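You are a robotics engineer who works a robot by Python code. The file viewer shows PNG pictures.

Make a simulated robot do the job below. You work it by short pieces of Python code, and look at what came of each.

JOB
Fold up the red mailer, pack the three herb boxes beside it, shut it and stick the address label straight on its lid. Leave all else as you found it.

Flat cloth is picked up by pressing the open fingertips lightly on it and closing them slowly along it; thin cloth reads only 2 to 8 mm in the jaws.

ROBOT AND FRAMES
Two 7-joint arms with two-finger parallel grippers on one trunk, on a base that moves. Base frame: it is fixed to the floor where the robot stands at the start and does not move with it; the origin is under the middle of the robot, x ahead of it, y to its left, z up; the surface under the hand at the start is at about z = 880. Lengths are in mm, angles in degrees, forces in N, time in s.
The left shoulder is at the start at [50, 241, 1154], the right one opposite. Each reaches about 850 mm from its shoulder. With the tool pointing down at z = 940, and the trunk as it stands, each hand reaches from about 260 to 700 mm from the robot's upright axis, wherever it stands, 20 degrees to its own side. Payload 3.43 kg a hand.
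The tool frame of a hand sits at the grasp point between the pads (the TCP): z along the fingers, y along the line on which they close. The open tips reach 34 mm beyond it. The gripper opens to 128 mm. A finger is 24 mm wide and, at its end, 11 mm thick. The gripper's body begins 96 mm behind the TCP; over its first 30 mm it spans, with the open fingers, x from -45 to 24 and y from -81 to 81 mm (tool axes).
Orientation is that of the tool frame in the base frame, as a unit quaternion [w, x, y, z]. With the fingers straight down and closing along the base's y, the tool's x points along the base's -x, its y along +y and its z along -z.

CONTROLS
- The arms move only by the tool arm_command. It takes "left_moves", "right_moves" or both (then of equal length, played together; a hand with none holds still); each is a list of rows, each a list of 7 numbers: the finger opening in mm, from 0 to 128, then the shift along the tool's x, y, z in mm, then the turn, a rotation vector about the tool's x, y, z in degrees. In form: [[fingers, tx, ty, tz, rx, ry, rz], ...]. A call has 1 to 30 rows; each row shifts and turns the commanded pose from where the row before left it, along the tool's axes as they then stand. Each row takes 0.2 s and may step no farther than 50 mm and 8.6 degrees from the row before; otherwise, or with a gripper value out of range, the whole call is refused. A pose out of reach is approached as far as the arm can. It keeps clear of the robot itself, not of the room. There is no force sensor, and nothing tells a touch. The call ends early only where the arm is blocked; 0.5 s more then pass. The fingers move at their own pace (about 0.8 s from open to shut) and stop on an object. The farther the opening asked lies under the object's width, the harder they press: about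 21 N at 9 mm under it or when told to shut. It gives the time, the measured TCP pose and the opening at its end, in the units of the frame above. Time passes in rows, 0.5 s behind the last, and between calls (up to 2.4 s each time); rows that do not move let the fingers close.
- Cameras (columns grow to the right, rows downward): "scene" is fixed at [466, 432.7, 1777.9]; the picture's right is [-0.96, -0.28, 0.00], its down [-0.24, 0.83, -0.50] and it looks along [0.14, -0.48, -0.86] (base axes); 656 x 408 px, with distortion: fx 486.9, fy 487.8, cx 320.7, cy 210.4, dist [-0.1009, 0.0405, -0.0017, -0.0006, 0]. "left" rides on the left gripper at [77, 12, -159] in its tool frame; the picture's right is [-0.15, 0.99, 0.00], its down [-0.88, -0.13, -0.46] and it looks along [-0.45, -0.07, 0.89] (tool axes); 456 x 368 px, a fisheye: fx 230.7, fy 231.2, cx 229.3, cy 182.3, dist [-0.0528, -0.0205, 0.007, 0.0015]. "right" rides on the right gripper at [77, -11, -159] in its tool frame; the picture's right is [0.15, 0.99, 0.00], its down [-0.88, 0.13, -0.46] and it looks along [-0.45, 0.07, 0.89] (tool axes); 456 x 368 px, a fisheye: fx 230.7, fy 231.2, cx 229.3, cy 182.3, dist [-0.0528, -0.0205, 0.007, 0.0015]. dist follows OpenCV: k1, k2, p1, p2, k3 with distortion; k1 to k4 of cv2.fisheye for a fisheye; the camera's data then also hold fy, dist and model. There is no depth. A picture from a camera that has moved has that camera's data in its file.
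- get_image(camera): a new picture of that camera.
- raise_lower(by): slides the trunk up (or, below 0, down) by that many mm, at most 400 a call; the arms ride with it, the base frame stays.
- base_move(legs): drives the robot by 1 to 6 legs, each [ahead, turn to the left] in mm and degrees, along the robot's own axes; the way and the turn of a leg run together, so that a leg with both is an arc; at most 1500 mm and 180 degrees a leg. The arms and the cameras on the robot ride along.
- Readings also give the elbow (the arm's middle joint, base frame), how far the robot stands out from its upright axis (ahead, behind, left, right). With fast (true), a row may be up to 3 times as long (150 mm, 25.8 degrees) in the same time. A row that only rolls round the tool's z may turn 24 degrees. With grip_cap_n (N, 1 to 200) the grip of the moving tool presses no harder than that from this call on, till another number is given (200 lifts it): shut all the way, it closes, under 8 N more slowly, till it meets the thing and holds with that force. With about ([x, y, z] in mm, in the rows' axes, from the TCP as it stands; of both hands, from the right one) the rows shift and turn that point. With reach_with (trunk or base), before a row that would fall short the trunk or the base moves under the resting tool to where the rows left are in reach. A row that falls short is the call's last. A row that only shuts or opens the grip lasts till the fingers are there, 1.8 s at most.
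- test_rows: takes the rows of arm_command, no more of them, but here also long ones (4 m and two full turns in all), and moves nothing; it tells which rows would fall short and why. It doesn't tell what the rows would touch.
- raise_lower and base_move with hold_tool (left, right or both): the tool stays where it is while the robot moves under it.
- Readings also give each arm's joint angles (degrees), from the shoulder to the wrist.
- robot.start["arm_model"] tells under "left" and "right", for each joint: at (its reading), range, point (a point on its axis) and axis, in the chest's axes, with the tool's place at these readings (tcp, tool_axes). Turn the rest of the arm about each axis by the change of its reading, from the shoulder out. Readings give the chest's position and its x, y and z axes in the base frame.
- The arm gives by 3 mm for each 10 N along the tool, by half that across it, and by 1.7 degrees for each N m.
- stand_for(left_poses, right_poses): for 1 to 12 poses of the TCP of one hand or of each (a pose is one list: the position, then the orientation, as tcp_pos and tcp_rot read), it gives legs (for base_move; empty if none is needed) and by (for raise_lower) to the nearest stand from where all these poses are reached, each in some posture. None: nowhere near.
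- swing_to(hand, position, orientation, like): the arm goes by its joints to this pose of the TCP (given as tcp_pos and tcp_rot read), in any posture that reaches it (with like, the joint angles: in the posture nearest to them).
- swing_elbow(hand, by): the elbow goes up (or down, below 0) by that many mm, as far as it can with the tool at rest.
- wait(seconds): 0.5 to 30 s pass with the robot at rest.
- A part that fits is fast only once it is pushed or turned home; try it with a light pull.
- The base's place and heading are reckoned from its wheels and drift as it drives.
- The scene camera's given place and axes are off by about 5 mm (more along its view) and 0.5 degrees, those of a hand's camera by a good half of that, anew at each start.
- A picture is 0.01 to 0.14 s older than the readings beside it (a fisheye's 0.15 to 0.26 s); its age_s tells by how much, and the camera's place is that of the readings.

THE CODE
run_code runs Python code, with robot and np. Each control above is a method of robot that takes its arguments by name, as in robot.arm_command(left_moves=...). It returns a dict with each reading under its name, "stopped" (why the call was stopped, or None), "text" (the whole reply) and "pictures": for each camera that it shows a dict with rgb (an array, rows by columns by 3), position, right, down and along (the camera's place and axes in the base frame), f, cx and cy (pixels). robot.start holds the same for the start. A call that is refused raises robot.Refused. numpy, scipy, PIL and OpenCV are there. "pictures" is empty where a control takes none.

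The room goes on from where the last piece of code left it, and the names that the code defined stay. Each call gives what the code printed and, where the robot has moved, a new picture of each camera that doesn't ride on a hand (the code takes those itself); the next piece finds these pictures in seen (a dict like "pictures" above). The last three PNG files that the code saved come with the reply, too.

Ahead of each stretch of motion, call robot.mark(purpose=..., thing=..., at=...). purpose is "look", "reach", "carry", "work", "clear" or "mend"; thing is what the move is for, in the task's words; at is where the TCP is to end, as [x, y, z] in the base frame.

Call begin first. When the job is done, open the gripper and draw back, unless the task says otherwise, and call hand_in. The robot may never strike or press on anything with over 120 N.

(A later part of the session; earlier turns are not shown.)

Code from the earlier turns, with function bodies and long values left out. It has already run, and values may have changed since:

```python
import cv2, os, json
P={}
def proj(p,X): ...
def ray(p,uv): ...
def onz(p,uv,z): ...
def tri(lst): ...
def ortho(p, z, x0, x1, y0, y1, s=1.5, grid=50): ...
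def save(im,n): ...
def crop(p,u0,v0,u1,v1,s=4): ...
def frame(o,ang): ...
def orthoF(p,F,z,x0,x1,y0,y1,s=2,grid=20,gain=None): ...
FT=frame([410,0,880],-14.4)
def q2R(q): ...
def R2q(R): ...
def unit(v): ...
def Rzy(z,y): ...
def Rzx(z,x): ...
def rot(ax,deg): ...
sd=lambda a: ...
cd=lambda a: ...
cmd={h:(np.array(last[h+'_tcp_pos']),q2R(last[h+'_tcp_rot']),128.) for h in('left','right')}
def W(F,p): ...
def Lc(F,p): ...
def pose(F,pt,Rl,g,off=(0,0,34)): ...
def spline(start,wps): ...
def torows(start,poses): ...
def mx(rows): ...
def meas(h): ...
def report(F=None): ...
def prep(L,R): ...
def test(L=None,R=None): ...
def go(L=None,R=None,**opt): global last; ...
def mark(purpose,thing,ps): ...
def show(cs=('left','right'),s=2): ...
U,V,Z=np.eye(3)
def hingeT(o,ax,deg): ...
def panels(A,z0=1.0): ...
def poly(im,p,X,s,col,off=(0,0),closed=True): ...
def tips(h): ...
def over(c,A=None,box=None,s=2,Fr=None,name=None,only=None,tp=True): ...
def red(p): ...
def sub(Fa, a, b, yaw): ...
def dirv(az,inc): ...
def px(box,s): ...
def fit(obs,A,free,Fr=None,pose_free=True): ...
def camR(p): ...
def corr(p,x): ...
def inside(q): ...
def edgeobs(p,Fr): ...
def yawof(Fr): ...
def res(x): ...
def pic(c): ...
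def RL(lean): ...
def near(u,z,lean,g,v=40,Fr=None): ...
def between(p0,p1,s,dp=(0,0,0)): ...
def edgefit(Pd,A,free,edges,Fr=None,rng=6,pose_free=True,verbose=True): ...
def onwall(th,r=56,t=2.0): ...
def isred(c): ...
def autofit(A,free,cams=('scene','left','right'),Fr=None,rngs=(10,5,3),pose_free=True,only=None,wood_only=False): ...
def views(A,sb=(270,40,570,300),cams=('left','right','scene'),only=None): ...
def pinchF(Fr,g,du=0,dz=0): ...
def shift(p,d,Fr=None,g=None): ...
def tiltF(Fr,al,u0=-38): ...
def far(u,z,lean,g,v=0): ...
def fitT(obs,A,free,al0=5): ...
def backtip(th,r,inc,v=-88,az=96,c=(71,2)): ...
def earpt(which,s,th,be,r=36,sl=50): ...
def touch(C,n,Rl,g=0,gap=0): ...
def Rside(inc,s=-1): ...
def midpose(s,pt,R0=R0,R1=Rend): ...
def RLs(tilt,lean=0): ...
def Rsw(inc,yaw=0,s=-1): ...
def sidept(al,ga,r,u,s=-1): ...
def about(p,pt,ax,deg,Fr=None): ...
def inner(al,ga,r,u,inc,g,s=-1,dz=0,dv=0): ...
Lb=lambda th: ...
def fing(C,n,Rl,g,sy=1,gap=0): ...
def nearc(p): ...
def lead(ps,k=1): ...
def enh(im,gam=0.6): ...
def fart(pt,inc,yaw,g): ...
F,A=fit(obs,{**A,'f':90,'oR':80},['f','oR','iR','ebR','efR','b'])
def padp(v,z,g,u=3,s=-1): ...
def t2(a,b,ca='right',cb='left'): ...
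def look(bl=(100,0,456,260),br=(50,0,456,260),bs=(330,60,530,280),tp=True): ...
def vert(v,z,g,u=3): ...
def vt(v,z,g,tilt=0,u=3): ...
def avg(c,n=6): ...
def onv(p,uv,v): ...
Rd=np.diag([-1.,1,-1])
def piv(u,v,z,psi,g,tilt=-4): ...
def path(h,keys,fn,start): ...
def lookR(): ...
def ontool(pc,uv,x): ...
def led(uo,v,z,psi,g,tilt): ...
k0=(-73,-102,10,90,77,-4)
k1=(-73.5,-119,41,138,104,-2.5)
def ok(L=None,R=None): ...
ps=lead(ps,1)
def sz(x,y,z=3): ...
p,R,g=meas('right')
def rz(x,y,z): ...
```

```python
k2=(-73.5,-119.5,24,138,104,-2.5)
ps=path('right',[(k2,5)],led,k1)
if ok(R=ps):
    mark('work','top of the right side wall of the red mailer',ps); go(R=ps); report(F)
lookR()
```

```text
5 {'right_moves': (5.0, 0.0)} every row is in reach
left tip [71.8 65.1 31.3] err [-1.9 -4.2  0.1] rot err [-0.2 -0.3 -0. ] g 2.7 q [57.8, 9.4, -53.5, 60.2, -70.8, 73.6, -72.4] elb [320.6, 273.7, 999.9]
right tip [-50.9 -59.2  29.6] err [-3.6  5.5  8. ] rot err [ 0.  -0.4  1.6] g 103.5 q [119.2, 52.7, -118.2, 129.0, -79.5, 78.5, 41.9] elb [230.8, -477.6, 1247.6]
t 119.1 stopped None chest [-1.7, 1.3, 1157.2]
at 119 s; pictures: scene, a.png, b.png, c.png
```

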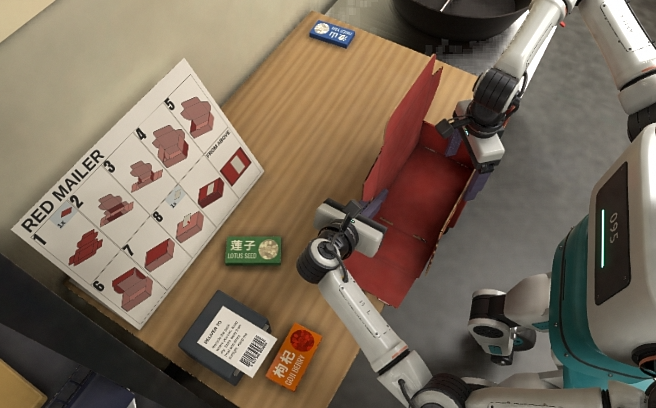

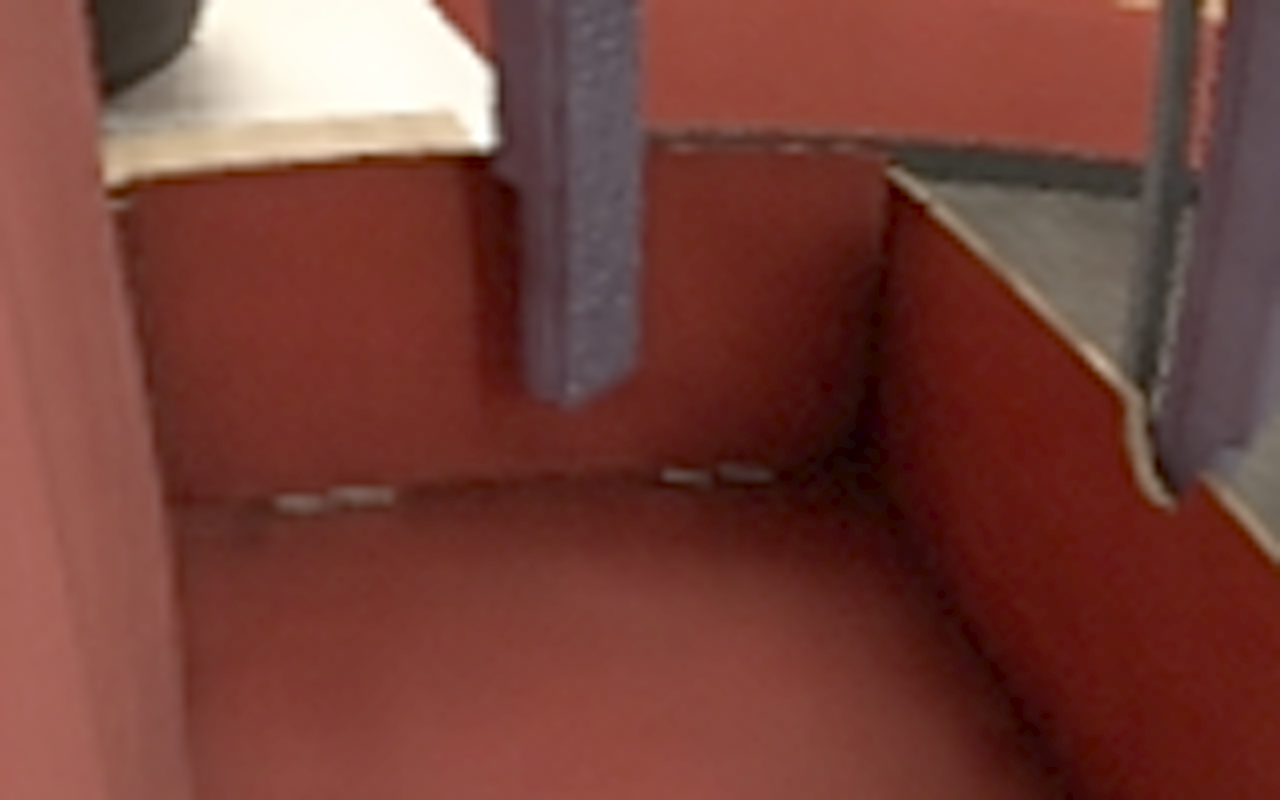

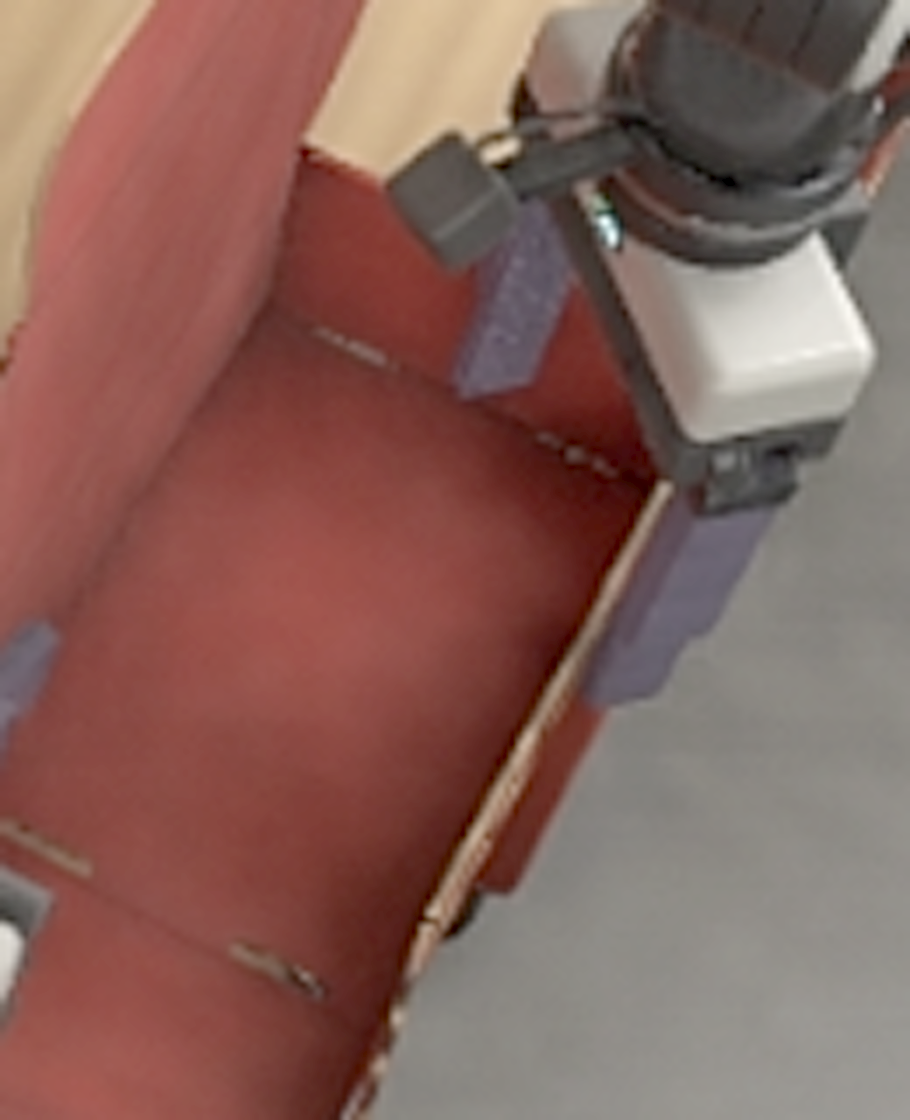

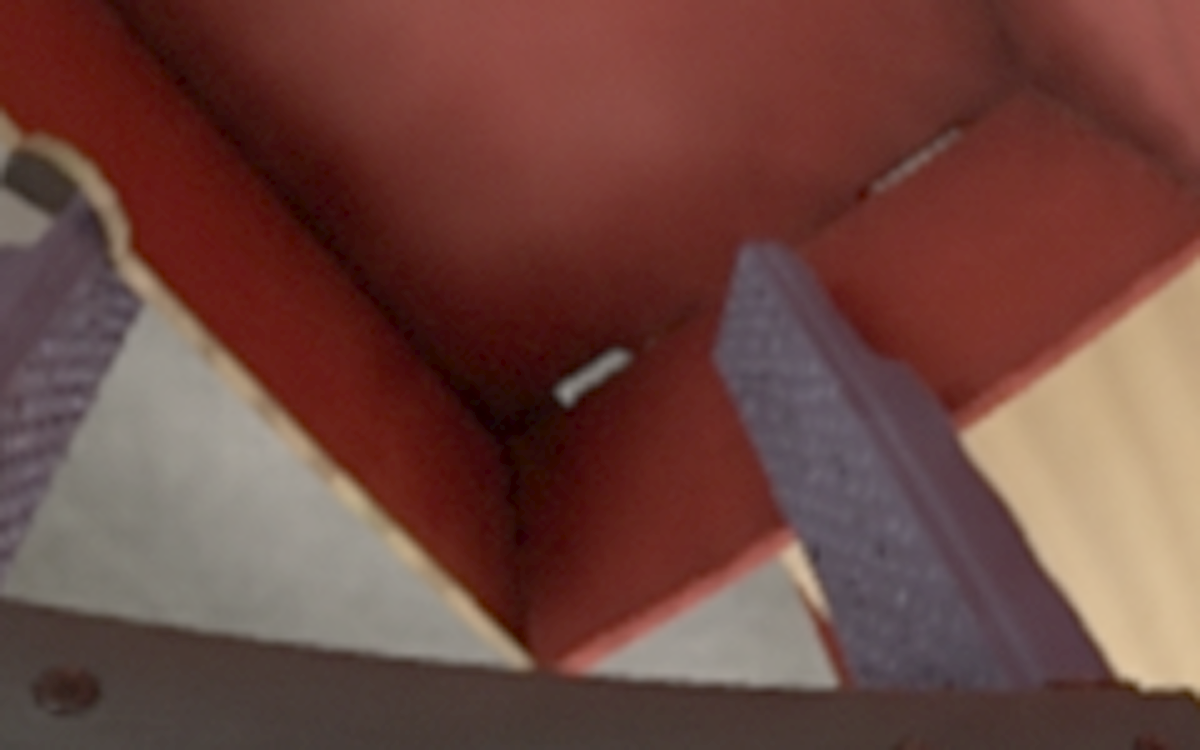

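```python
k3=(-74,-101,42,138,104,-2.5)
ps=path('right',[((-73.5,-119.5,20,138,104,-2.5),2),((-73.5,-114,33,138,104,-2.5),3),(k3,2)],led,k2)
if ok(R=ps):
    mark('work','top of the right side wall of the red mailer',ps); go(R=ps); report(F)
lookR()
```

```text
7 {'right_moves': (9.2, 0.0)} every row is in reach
left tip [75.9 69.5 32.3] err [2.2 0.2 1.2] rot err [-0.2 -0.1  0.2] g 2.7 q [58.0, 9.7, -53.4, 60.2, -70.7, 73.9, -72.3] elb [316.6, 276.1, 1003.4]
right tip [-49.5 -43.3  41. ] err [-1.4  2.8  1.4] rot err [0.1 0.1 0.4] g 102.8 q [119.2, 49.8, -116.1, 127.1, -76.9, 79.2, 43.9] elb [239.4, -466.7, 1255.6]
t 120.9 stopped None chest [-1.0, -1.2, 1158.6]
at 121 s; pictures: scene, a.png, b.png, c.png
```

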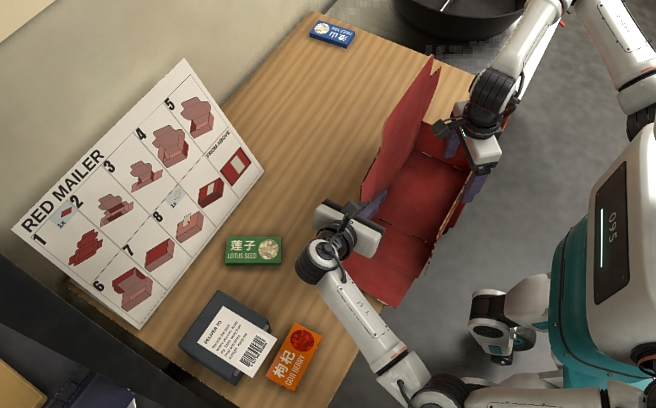

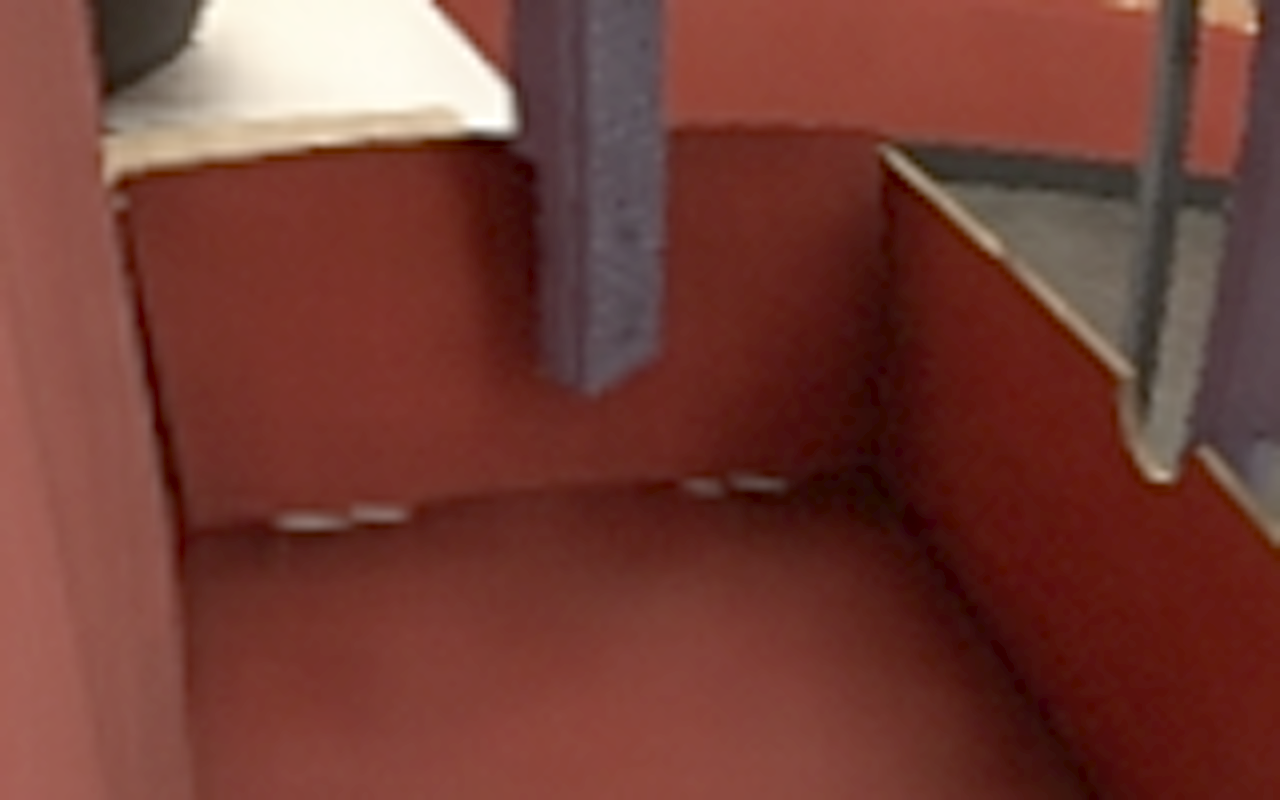

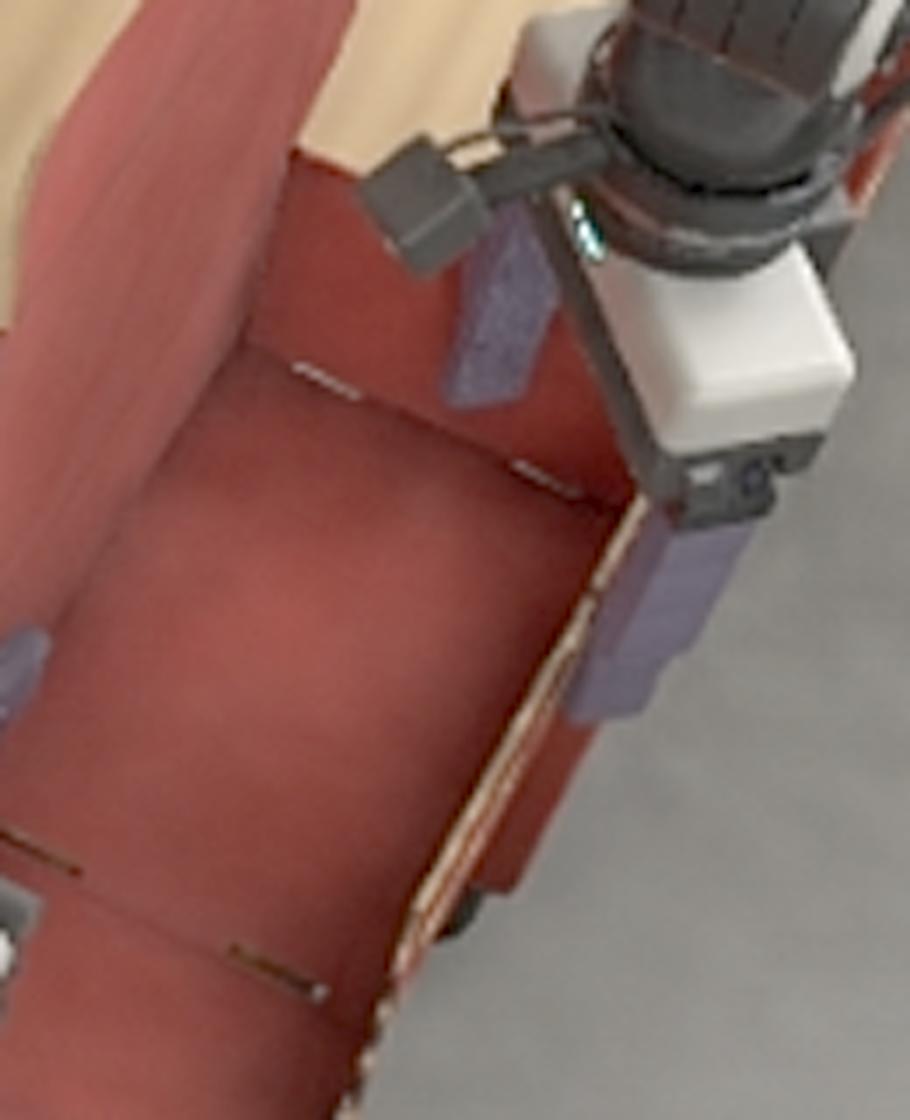

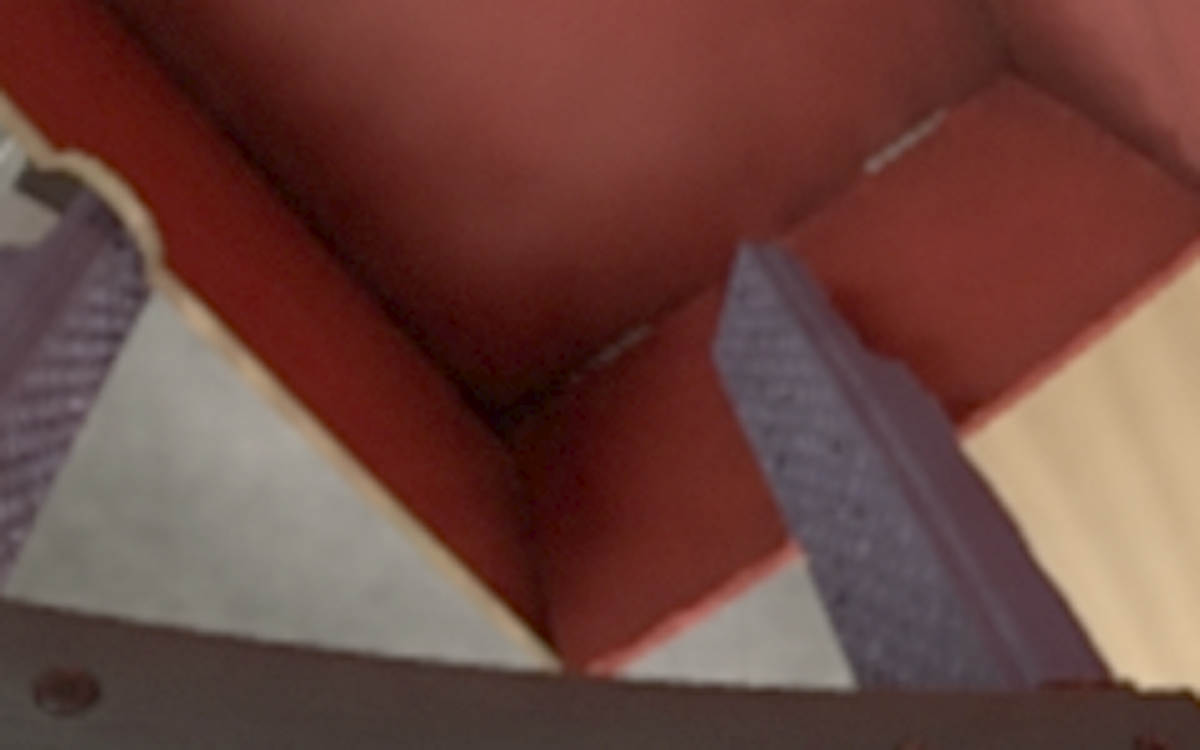

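```python
k4=(-75.5,-119.5,14,138,104,-2.5)
ps=path('right',[((-75.5,-118.5,40,138,104,-2.5),4),(k4,7)],led,k3)
Ls=spline(cmd['left'],[(Lb(90.3),4)]); Ls=Ls+[Ls[-1]]*7
if ok(L=Ls,R=ps):
    mark('work','top of the right side wall of the red mailer',ps); go(L=Ls,R=ps); report(F)
lookR(); Psq2={c:P[c] for c in P}
p,R,g=meas('right')
for n,x in (('tip corner',(-12,g/2+11,34)),('ledge corner',(-12,g/2+16.5,-8)),('outer edge',(12,-g/2,0))): print(n,Lc(F,p+R@x))
```

```text
11 {'left_moves': (0.6, 0.8), 'right_moves': (6.1, 0.0)} every row is in reach
left tip [72.1 65.6 31.5] err [-0.7 -3.7  0.4] rot err [-0.1 -0.2  0.6] g 2.7 q [56.6, 10.6, -53.5, 63.1, -71.8, 71.5, -72.9] elb [313.3, 280.6, 998.9]
right tip [-50.7 -61.3  26.9] err [-2.1  4.3 15.2] rot err [-1.6 -1.6  1. ] g 103.6 q [118.7, 51.4, -118.8, 129.6, -81.7, 78.7, 44.6] elb [234.9, -468.7, 1251.2]
t 123.4 stopped None chest [-2.6, 2.5, 1159.7]
tip corner [ -16.8 -115.3   31.7]
ledge corner [ -14.3 -116.4   74. ]
outer edge [-78.1 -13.   56.8]
at 123 s; pictures: scene, a.png, b.png, c.png
```

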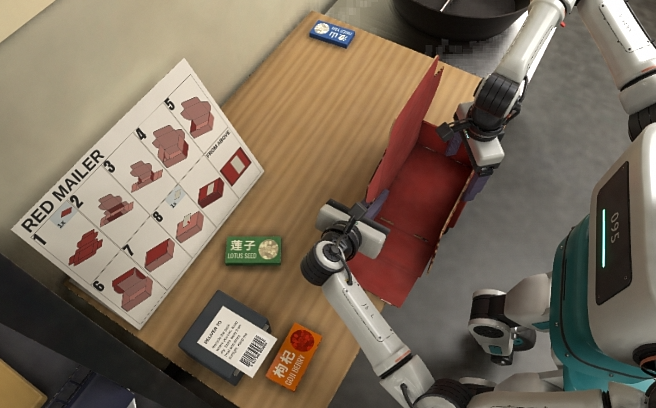

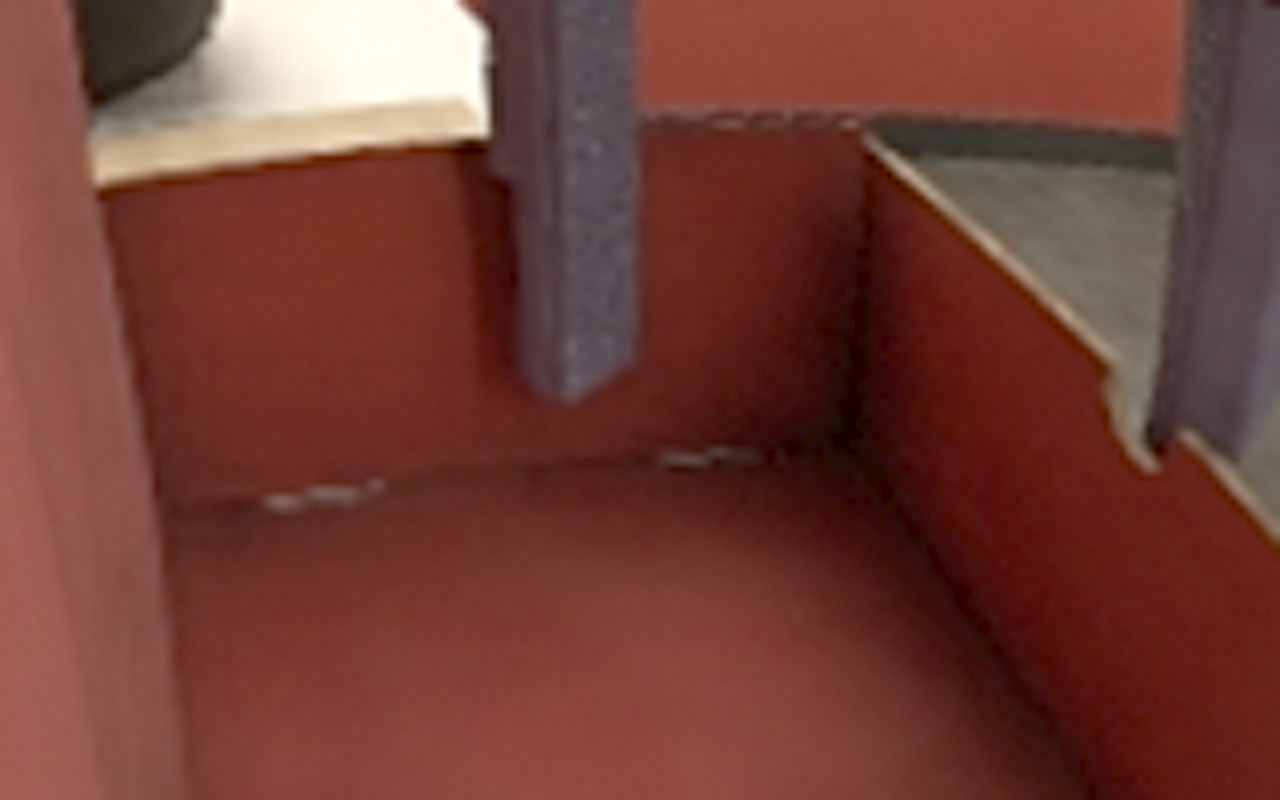

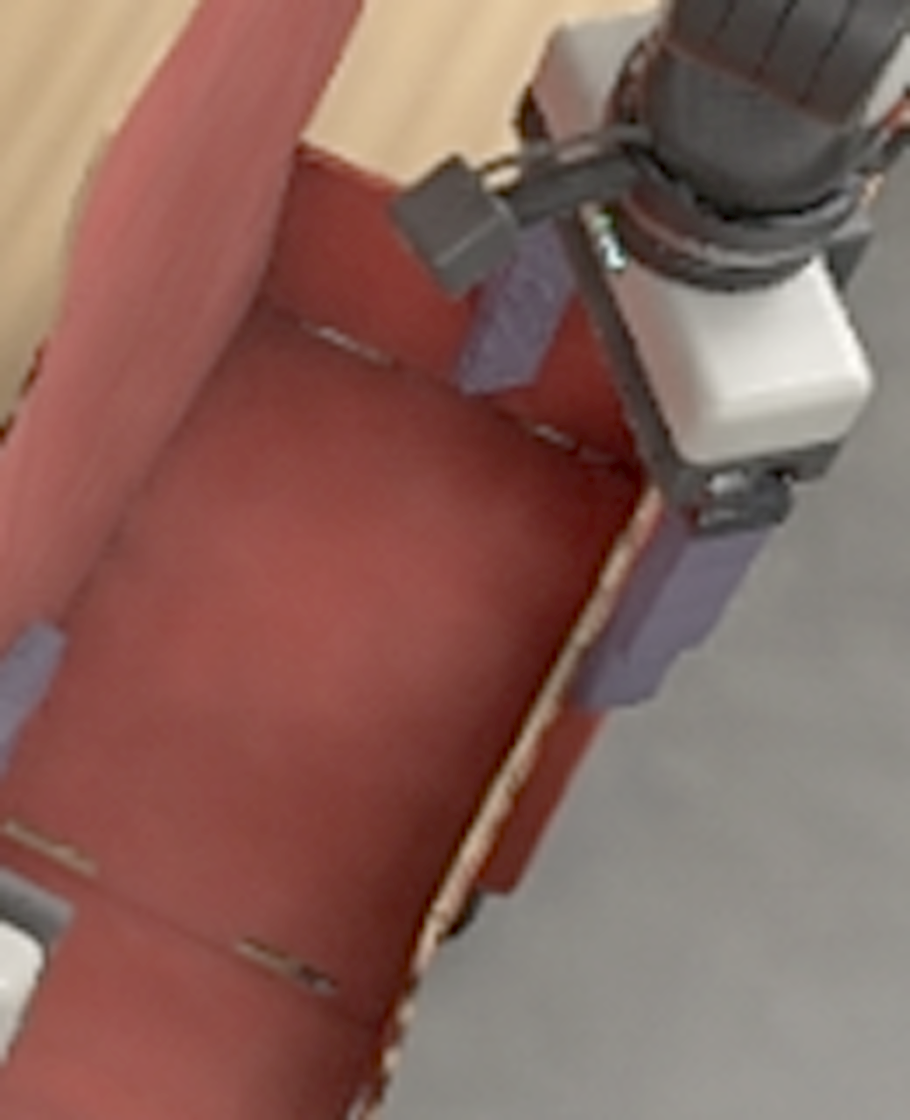

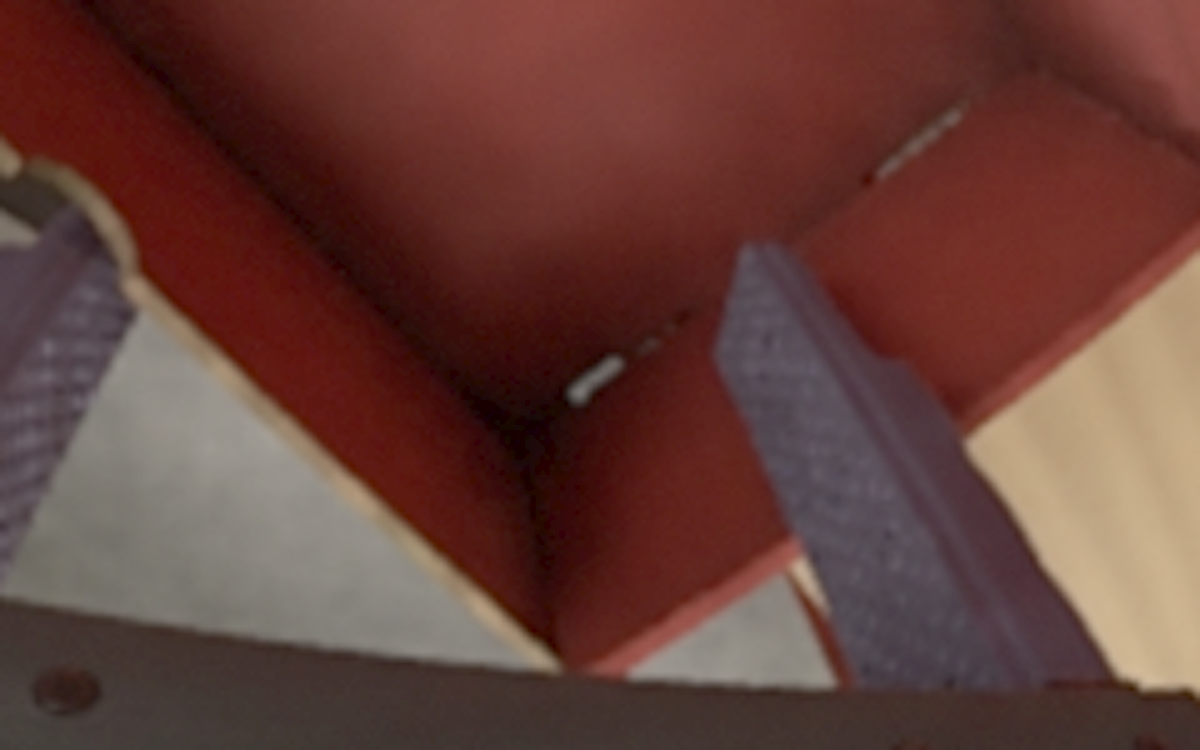

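```python
p=cmd['right']; lp=Lc(F,p[0]+p[1]@[-12,p[2]/2+16.5,-8])
q=shift(about(p,lp,U,6.5),(0,6,7))
ps=spline(p,[(q,4)])
if ok(R=ps):
    mark('work','top of the right side wall of the red mailer',ps); go(R=ps); report(F)
lookR()
p,R,g=meas('right')
for n,x in (('tip corner',(-12,g/2+11,34)),('ledge corner',(-12,g/2+16.5,-8)),('outer edge',(12,-g/2,0))): print(n,Lc(F,p+R@x))
```

```text
4 {'right_moves': (5.3, 2.2)} every row is in reach
left tip [72.9 65.2 31.3] err [ 0.  -4.2  0.2] rot err [-0.1 -0.2  0.6] g 2.7 q [56.8, 10.7, -53.4, 63.1, -71.7, 71.7, -72.9] elb [313.9, 282.7, 999.8]
right tip [-50.  -53.5  31.3] err [-1.1  1.5  6. ] rot err [-1.6 -1.2  0.8] g 102.3 q [118.7, 57.0, -117.4, 130.8, -80.8, 75.6, 41.2] elb [216.3, -492.9, 1237.6]
t 124.7 stopped None chest [-1.3, -1.3, 1158.7]
tip corner [ -16.6 -107.2   29.7]
ledge corner [ -13.7 -113.    71.6]
outer edge [-76.7  -9.3  66.7]
at 125 s; pictures: scene, a.png, b.png, c.png
```

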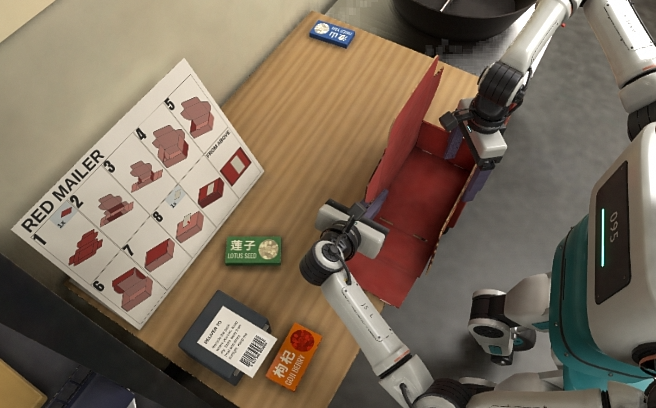

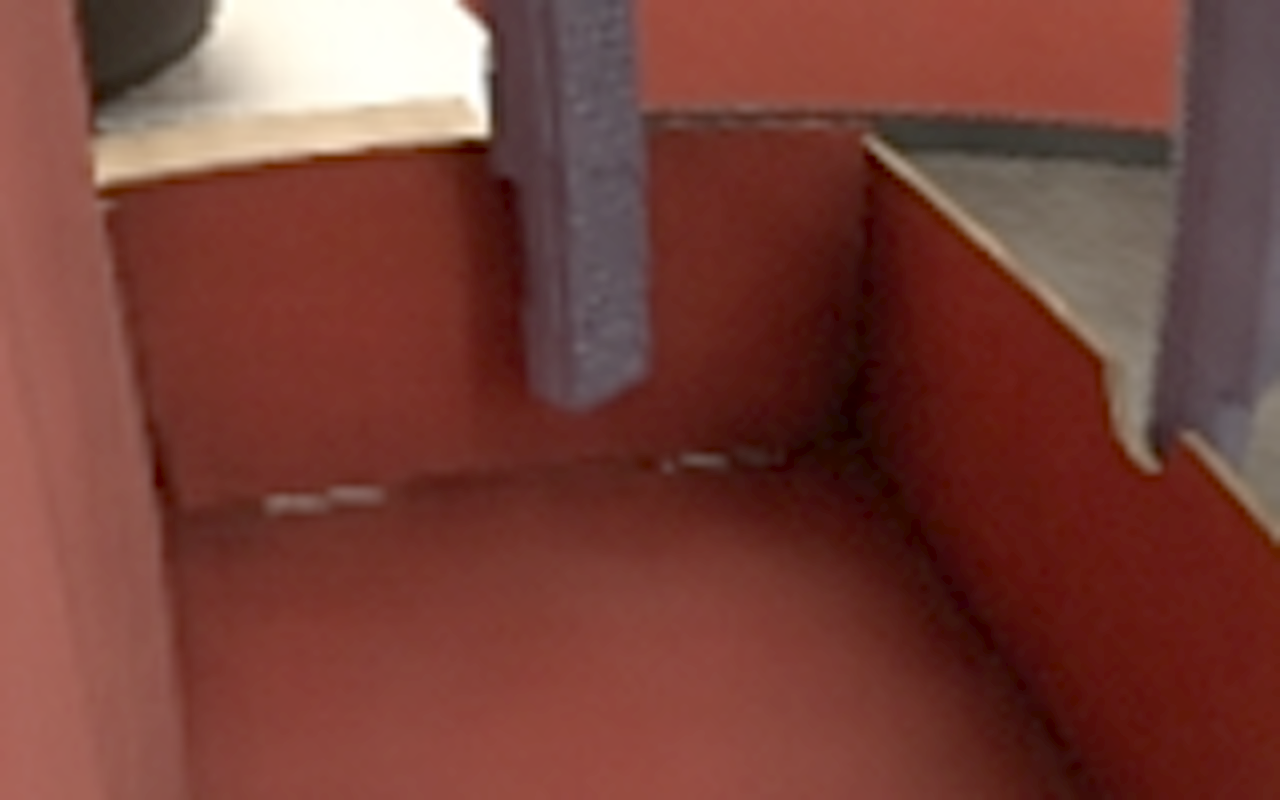

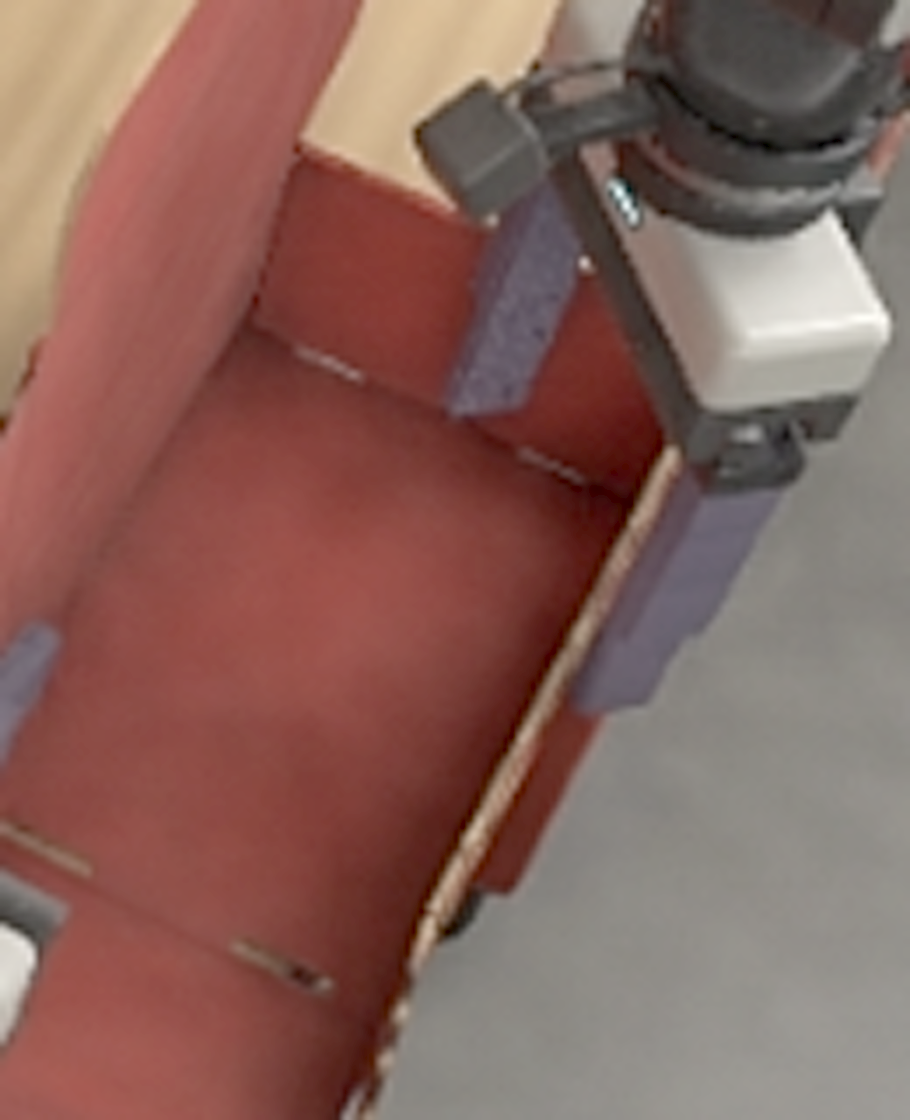

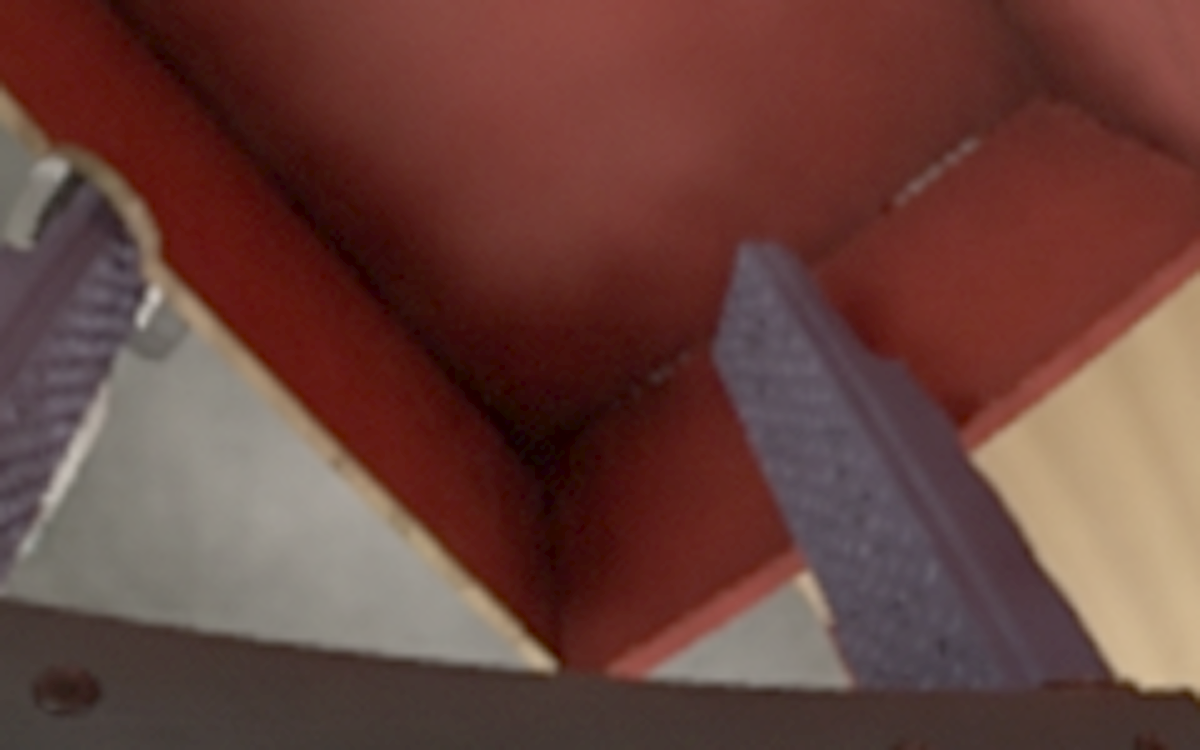

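```python
def band(name='d.png'):
    im=crop(P['right'],325,140,385,215,12); save(enh(im),name)
Pa={c:P[c] for c in P}
ps=spline(cmd['right'],[(shift(cmd['right'],(0,0,-13)),5)])
if ok(R=ps):
    mark('work','top of the right side wall of the red mailer',ps); go(R=ps); report(F)
for c in ('left','right','scene'): avg(c,3)
p,R,g=meas('right')
for n,x in (('tip corner',(-12,g/2+11,34)),('ledge corner',(-12,g/2+16.5,-8)),('outer edge',(12,-g/2,0))): print(n,Lc(F,p+R@x))
save(np.hstack([enh(crop(q['right'],305,125,385,225,7)) for q in (Pa,P)]),'a.png')
save(np.vstack([enh(crop(q['left'],210,38,325,102,9)) for q in (Pa,P)]),'b.png')
save(np.hstack([enh(crop(q['right'],235,160,315,250,7)) for q in (Pa,P)]),'c.png')
```

```text
5 {'right_moves': (3.8, 0.0)} every row is in reach
left tip [72.7 65.  31.4] err [-0.1 -4.3  0.3] rot err [-0.2 -0.1  0.5] g 2.7 q [56.8, 10.7, -53.5, 63.2, -71.8, 71.7, -72.8] elb [313.9, 282.7, 999.8]
right tip [-50.1 -50.4  16.3] err [-0.7  3.8  3.9] rot err [-0.4 -0.4  0.9] g 101.6 q [116.4, 57.5, -118.3, 130.6, -82.8, 73.2, 40.6] elb [218.0, -493.5, 1231.2]
t 126.0 stopped None chest [-0.8, -1.1, 1158.7]
tip corner [ -16.8 -103.8   13.1]
ledge corner [ -13.3 -110.4   54.8]
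outer edge [-76.1  -7.3  52.9]
at 126 s; pictures: scene, a.png, b.png, c.png
```

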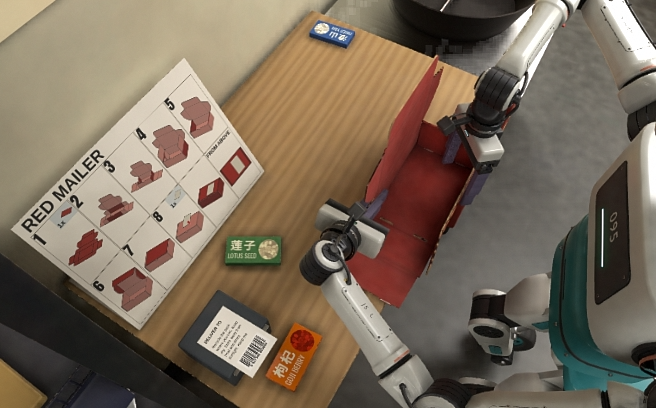

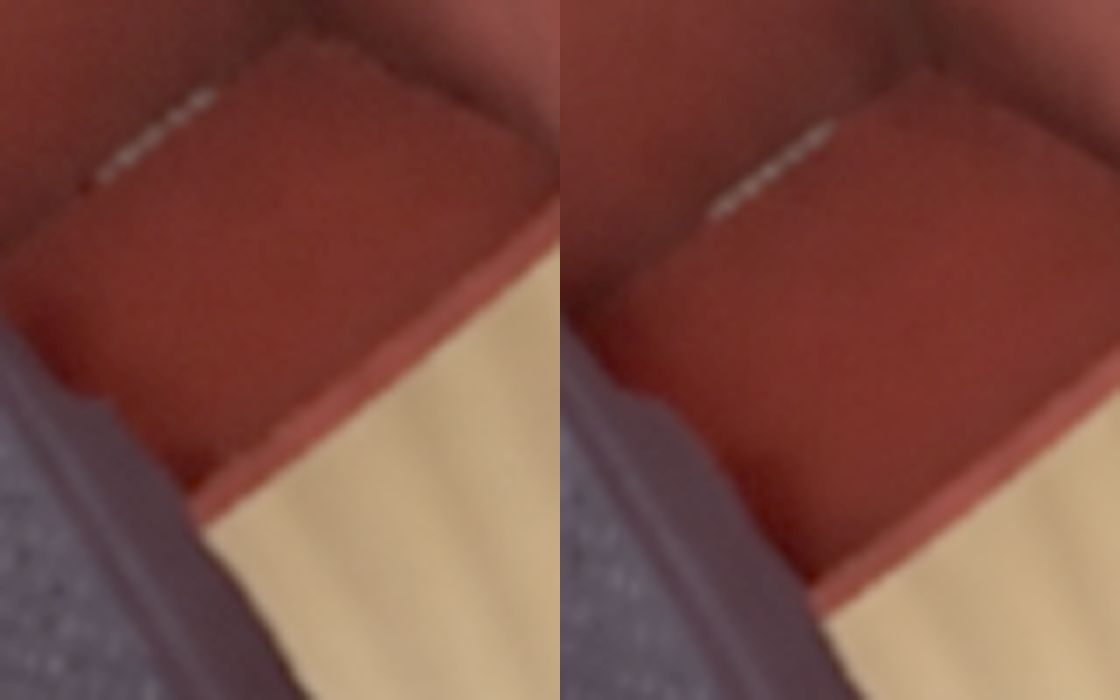

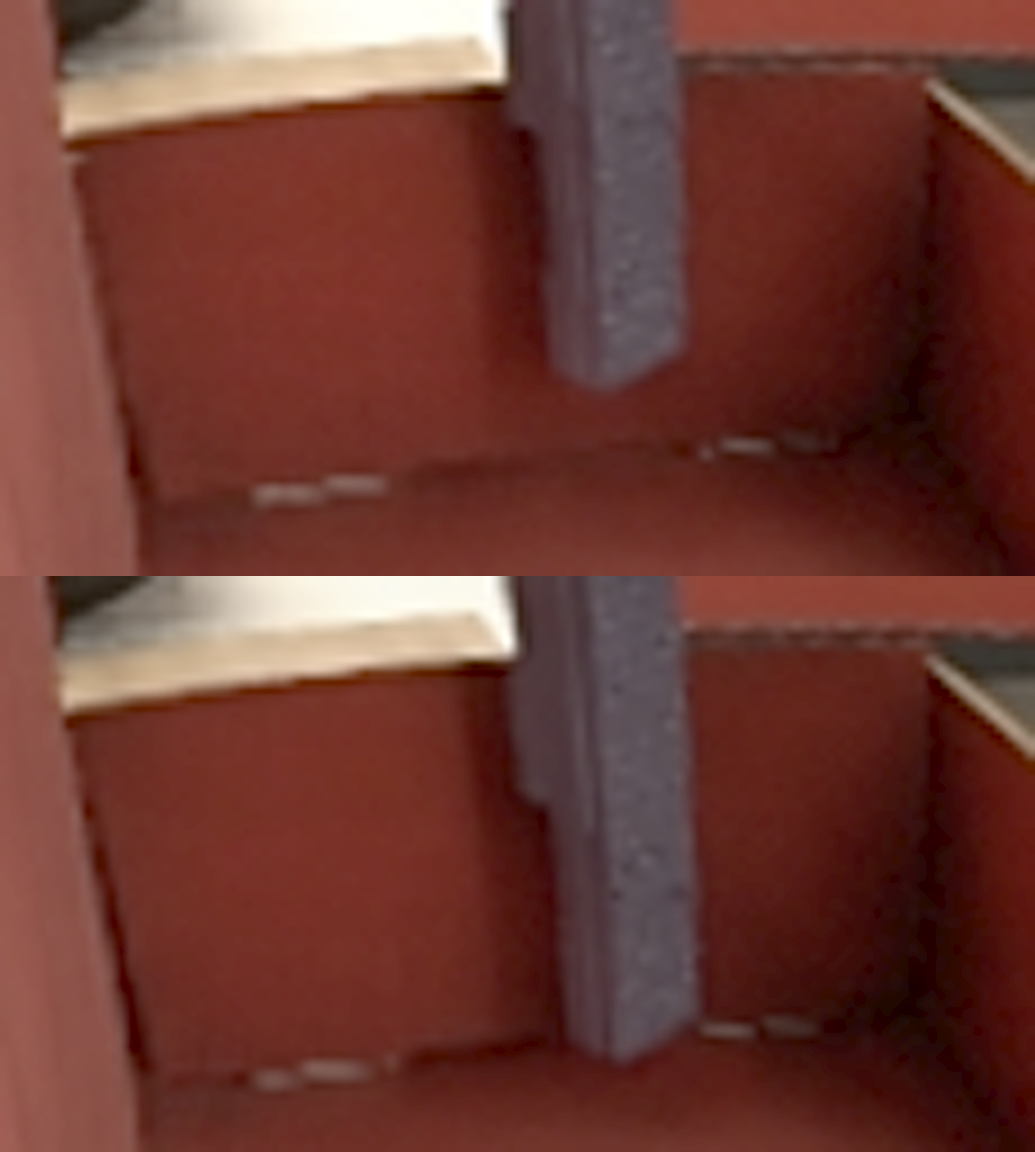

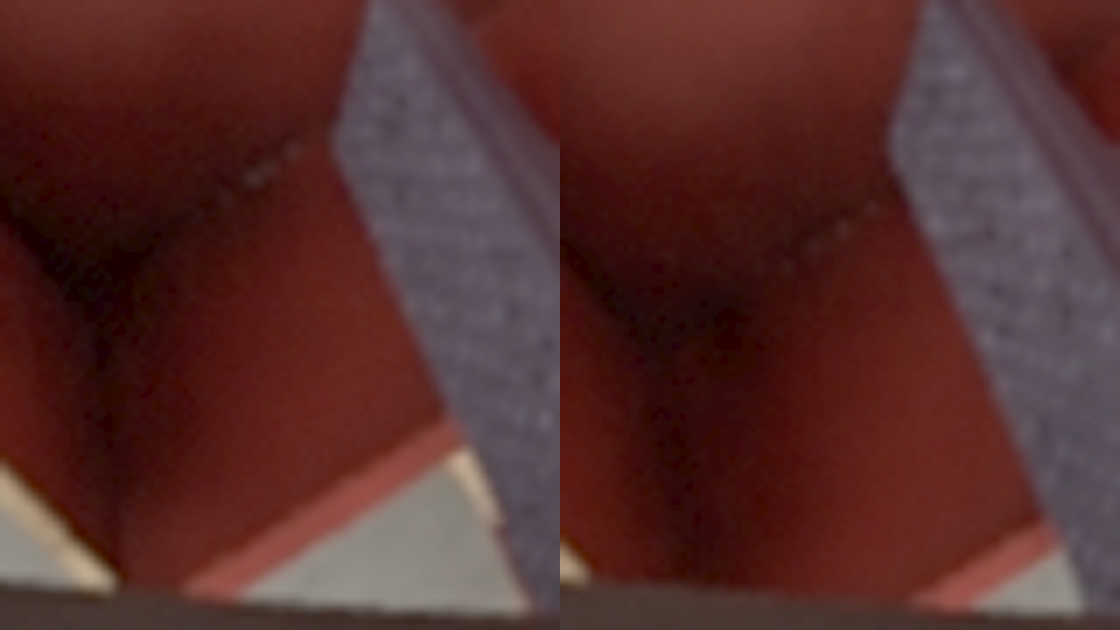

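```python
def plane_img(p,o,ex,ey,x0,x1,y0,y1,s=6,grid=10,Fr=None):
    Fr=Fr or F; xs=np.arange(x0,x1,1/s); ys=np.arange(y1,y0,-1/s); X,Y=np.meshgrid(xs,ys)
    Q=np.array(o,float)+X[...,None]*np.array(ex,float)+Y[...,None]*np.array(ey,float)
    uv=proj(p,Q.reshape(-1,3)@Fr[1].T+Fr[0]).reshape(X.shape+(2,)).astype(np.float32)
    im=cv2.remap(p['rgb'],uv[...,0],uv[...,1],cv2.INTER_CUBIC); im=enh(im).copy()
    if grid:
        for x in np.arange(np.ceil(x0/grid)*grid,x1,grid):
            c=int((x-x0)*s); cv2.line(im,(c,0),(c,12),(0,255,255),1); cv2.putText(im,str(int(x)),(c+2,24),0,.4,(0,255,255),1)
            for y in np.arange(np.ceil(y0/grid)*grid,y1,grid): cv2.circle(im,(c,int((y1-y)*s)),1,(0,255,255),-1)
        for y in np.arange(np.ceil(y0/grid)*grid,y1,grid): cv2.putText(im,str(int(y)),(2,int((y1-y)*s)+4),0,.4,(0,255,255),1)
    return im
save(plane_img(P['left'],(-74,0,0),(0,1,0),(0,0,1),-130,200,-15,95,s=4),'a.png')
save(plane_img(P['left'],(0,0,1),(0,1,0),(-1,0,0),60,200,-90,100,s=5),'b.png')
for nm in('P0','P1','P2','Pk'):
    q=globals()[nm]; print(nm,type(q),[ (k,np.round(Lc(FT,v['position']))) for k,v in q.items()] if isinstance(q,dict) and 'rgb' not in q else '')
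```

```text
P0 <class 'dict'> [('scene', array([-53., 433., 898.])), ('left', array([-71., 263., 384.])), ('right', array([ -29., -154.,  450.]))]
P1 <class 'dict'> [('scene', array([-53., 433., 898.])), ('left', array([ -8., -84., 150.])), ('right', array([ 297., -390.,  221.]))]
P2 <class 'dict'> [('scene', array([-53., 433., 898.])), ('left', array([-159., -159.,  121.])), ('right', array([ 193., -501.,  187.]))]
Pk <class 'dict'> [('scene', array([-53., 433., 898.])), ('left', array([-159., -159.,  121.])), ('right', array([ 193., -501.,  187.]))]
at 126 s; pictures: a.png, b.png
```

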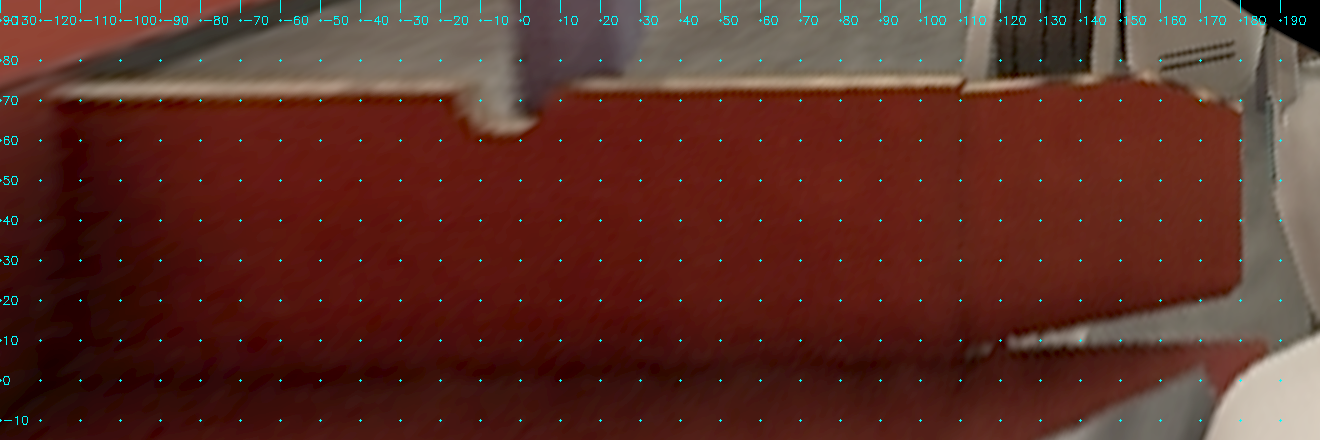

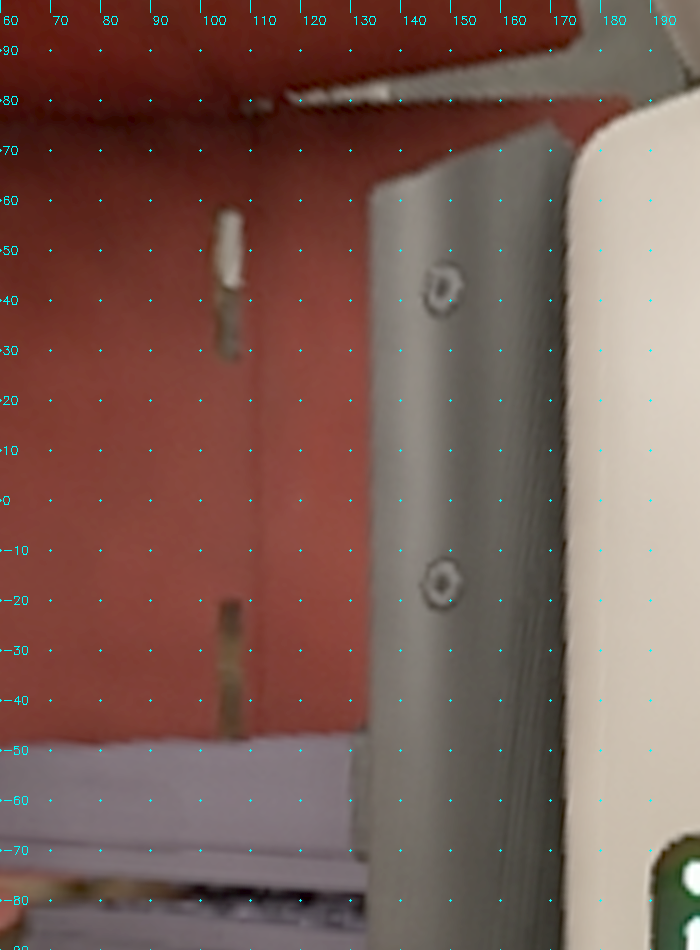

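```python
k5=(-75.5,-118.5,7,138,104,0)
ps=spline(cmd['right'],[(led(-75.5,-106,26,138,104,1),3),(led(-75.5,-110,40,138,104,-1.5),2),(led(-75.5,-118,39,138,104,-1.5),3),(k5,8)]); ps=ps+[ps[-1]]
if ok(R=ps):
    mark('work','top of the right side wall of the red mailer',ps); go(R=ps); report(F)
def cmp(Pa):
    for c in ('left','right','scene'): avg(c,3)
    p,R,g=meas('right')
    for n,x in (('tip corner',(-12,g/2+11,34)),('ledge corner',(-12,g/2+16.5,-8)),('outer edge',(12,-g/2,0))): print(n,Lc(F,p+R@x))
    save(np.hstack([enh(crop(q['right'],305,120,385,220,7)) for q in (Pa,P)]),'a.png')
    save(np.vstack([enh(crop(q['left'],210,38,325,102,9)) for q in (Pa,P)]),'b.png')
    save(np.hstack([enh(crop(q['right'],235,160,315,250,7)) for q in (Pa,P)]),'c.png')
cmp(Psq2)
```

```text
Traceback (most recent call last):
  File "code89", line 3, in <module>
    ps=spline(cmd['right'],[(led(-75.5,-106,26,138,104,1),3),(led(-75.5,-110,40,138,104,-1.5),2),(led(-75.5,-118,39,138,104,-1.5),3),(k5,8)]); ps=ps+[ps[-1]]
  File "code5", line 22, in spline
    Y=np.array([np.r_[p[0],Rot.from_matrix(Rm.T@p[1]).as_rotvec(),p[2]] for p in Ps])
                                           ~~~~^~~~~
ValueError: matmul: Input operand 1 does not have enough dimensions (has 0, gufunc core with signature (n?,k),(k,m?)->(n?,m?) requires 1)
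at 126 s; pictures: none, as the robot has not moved
```

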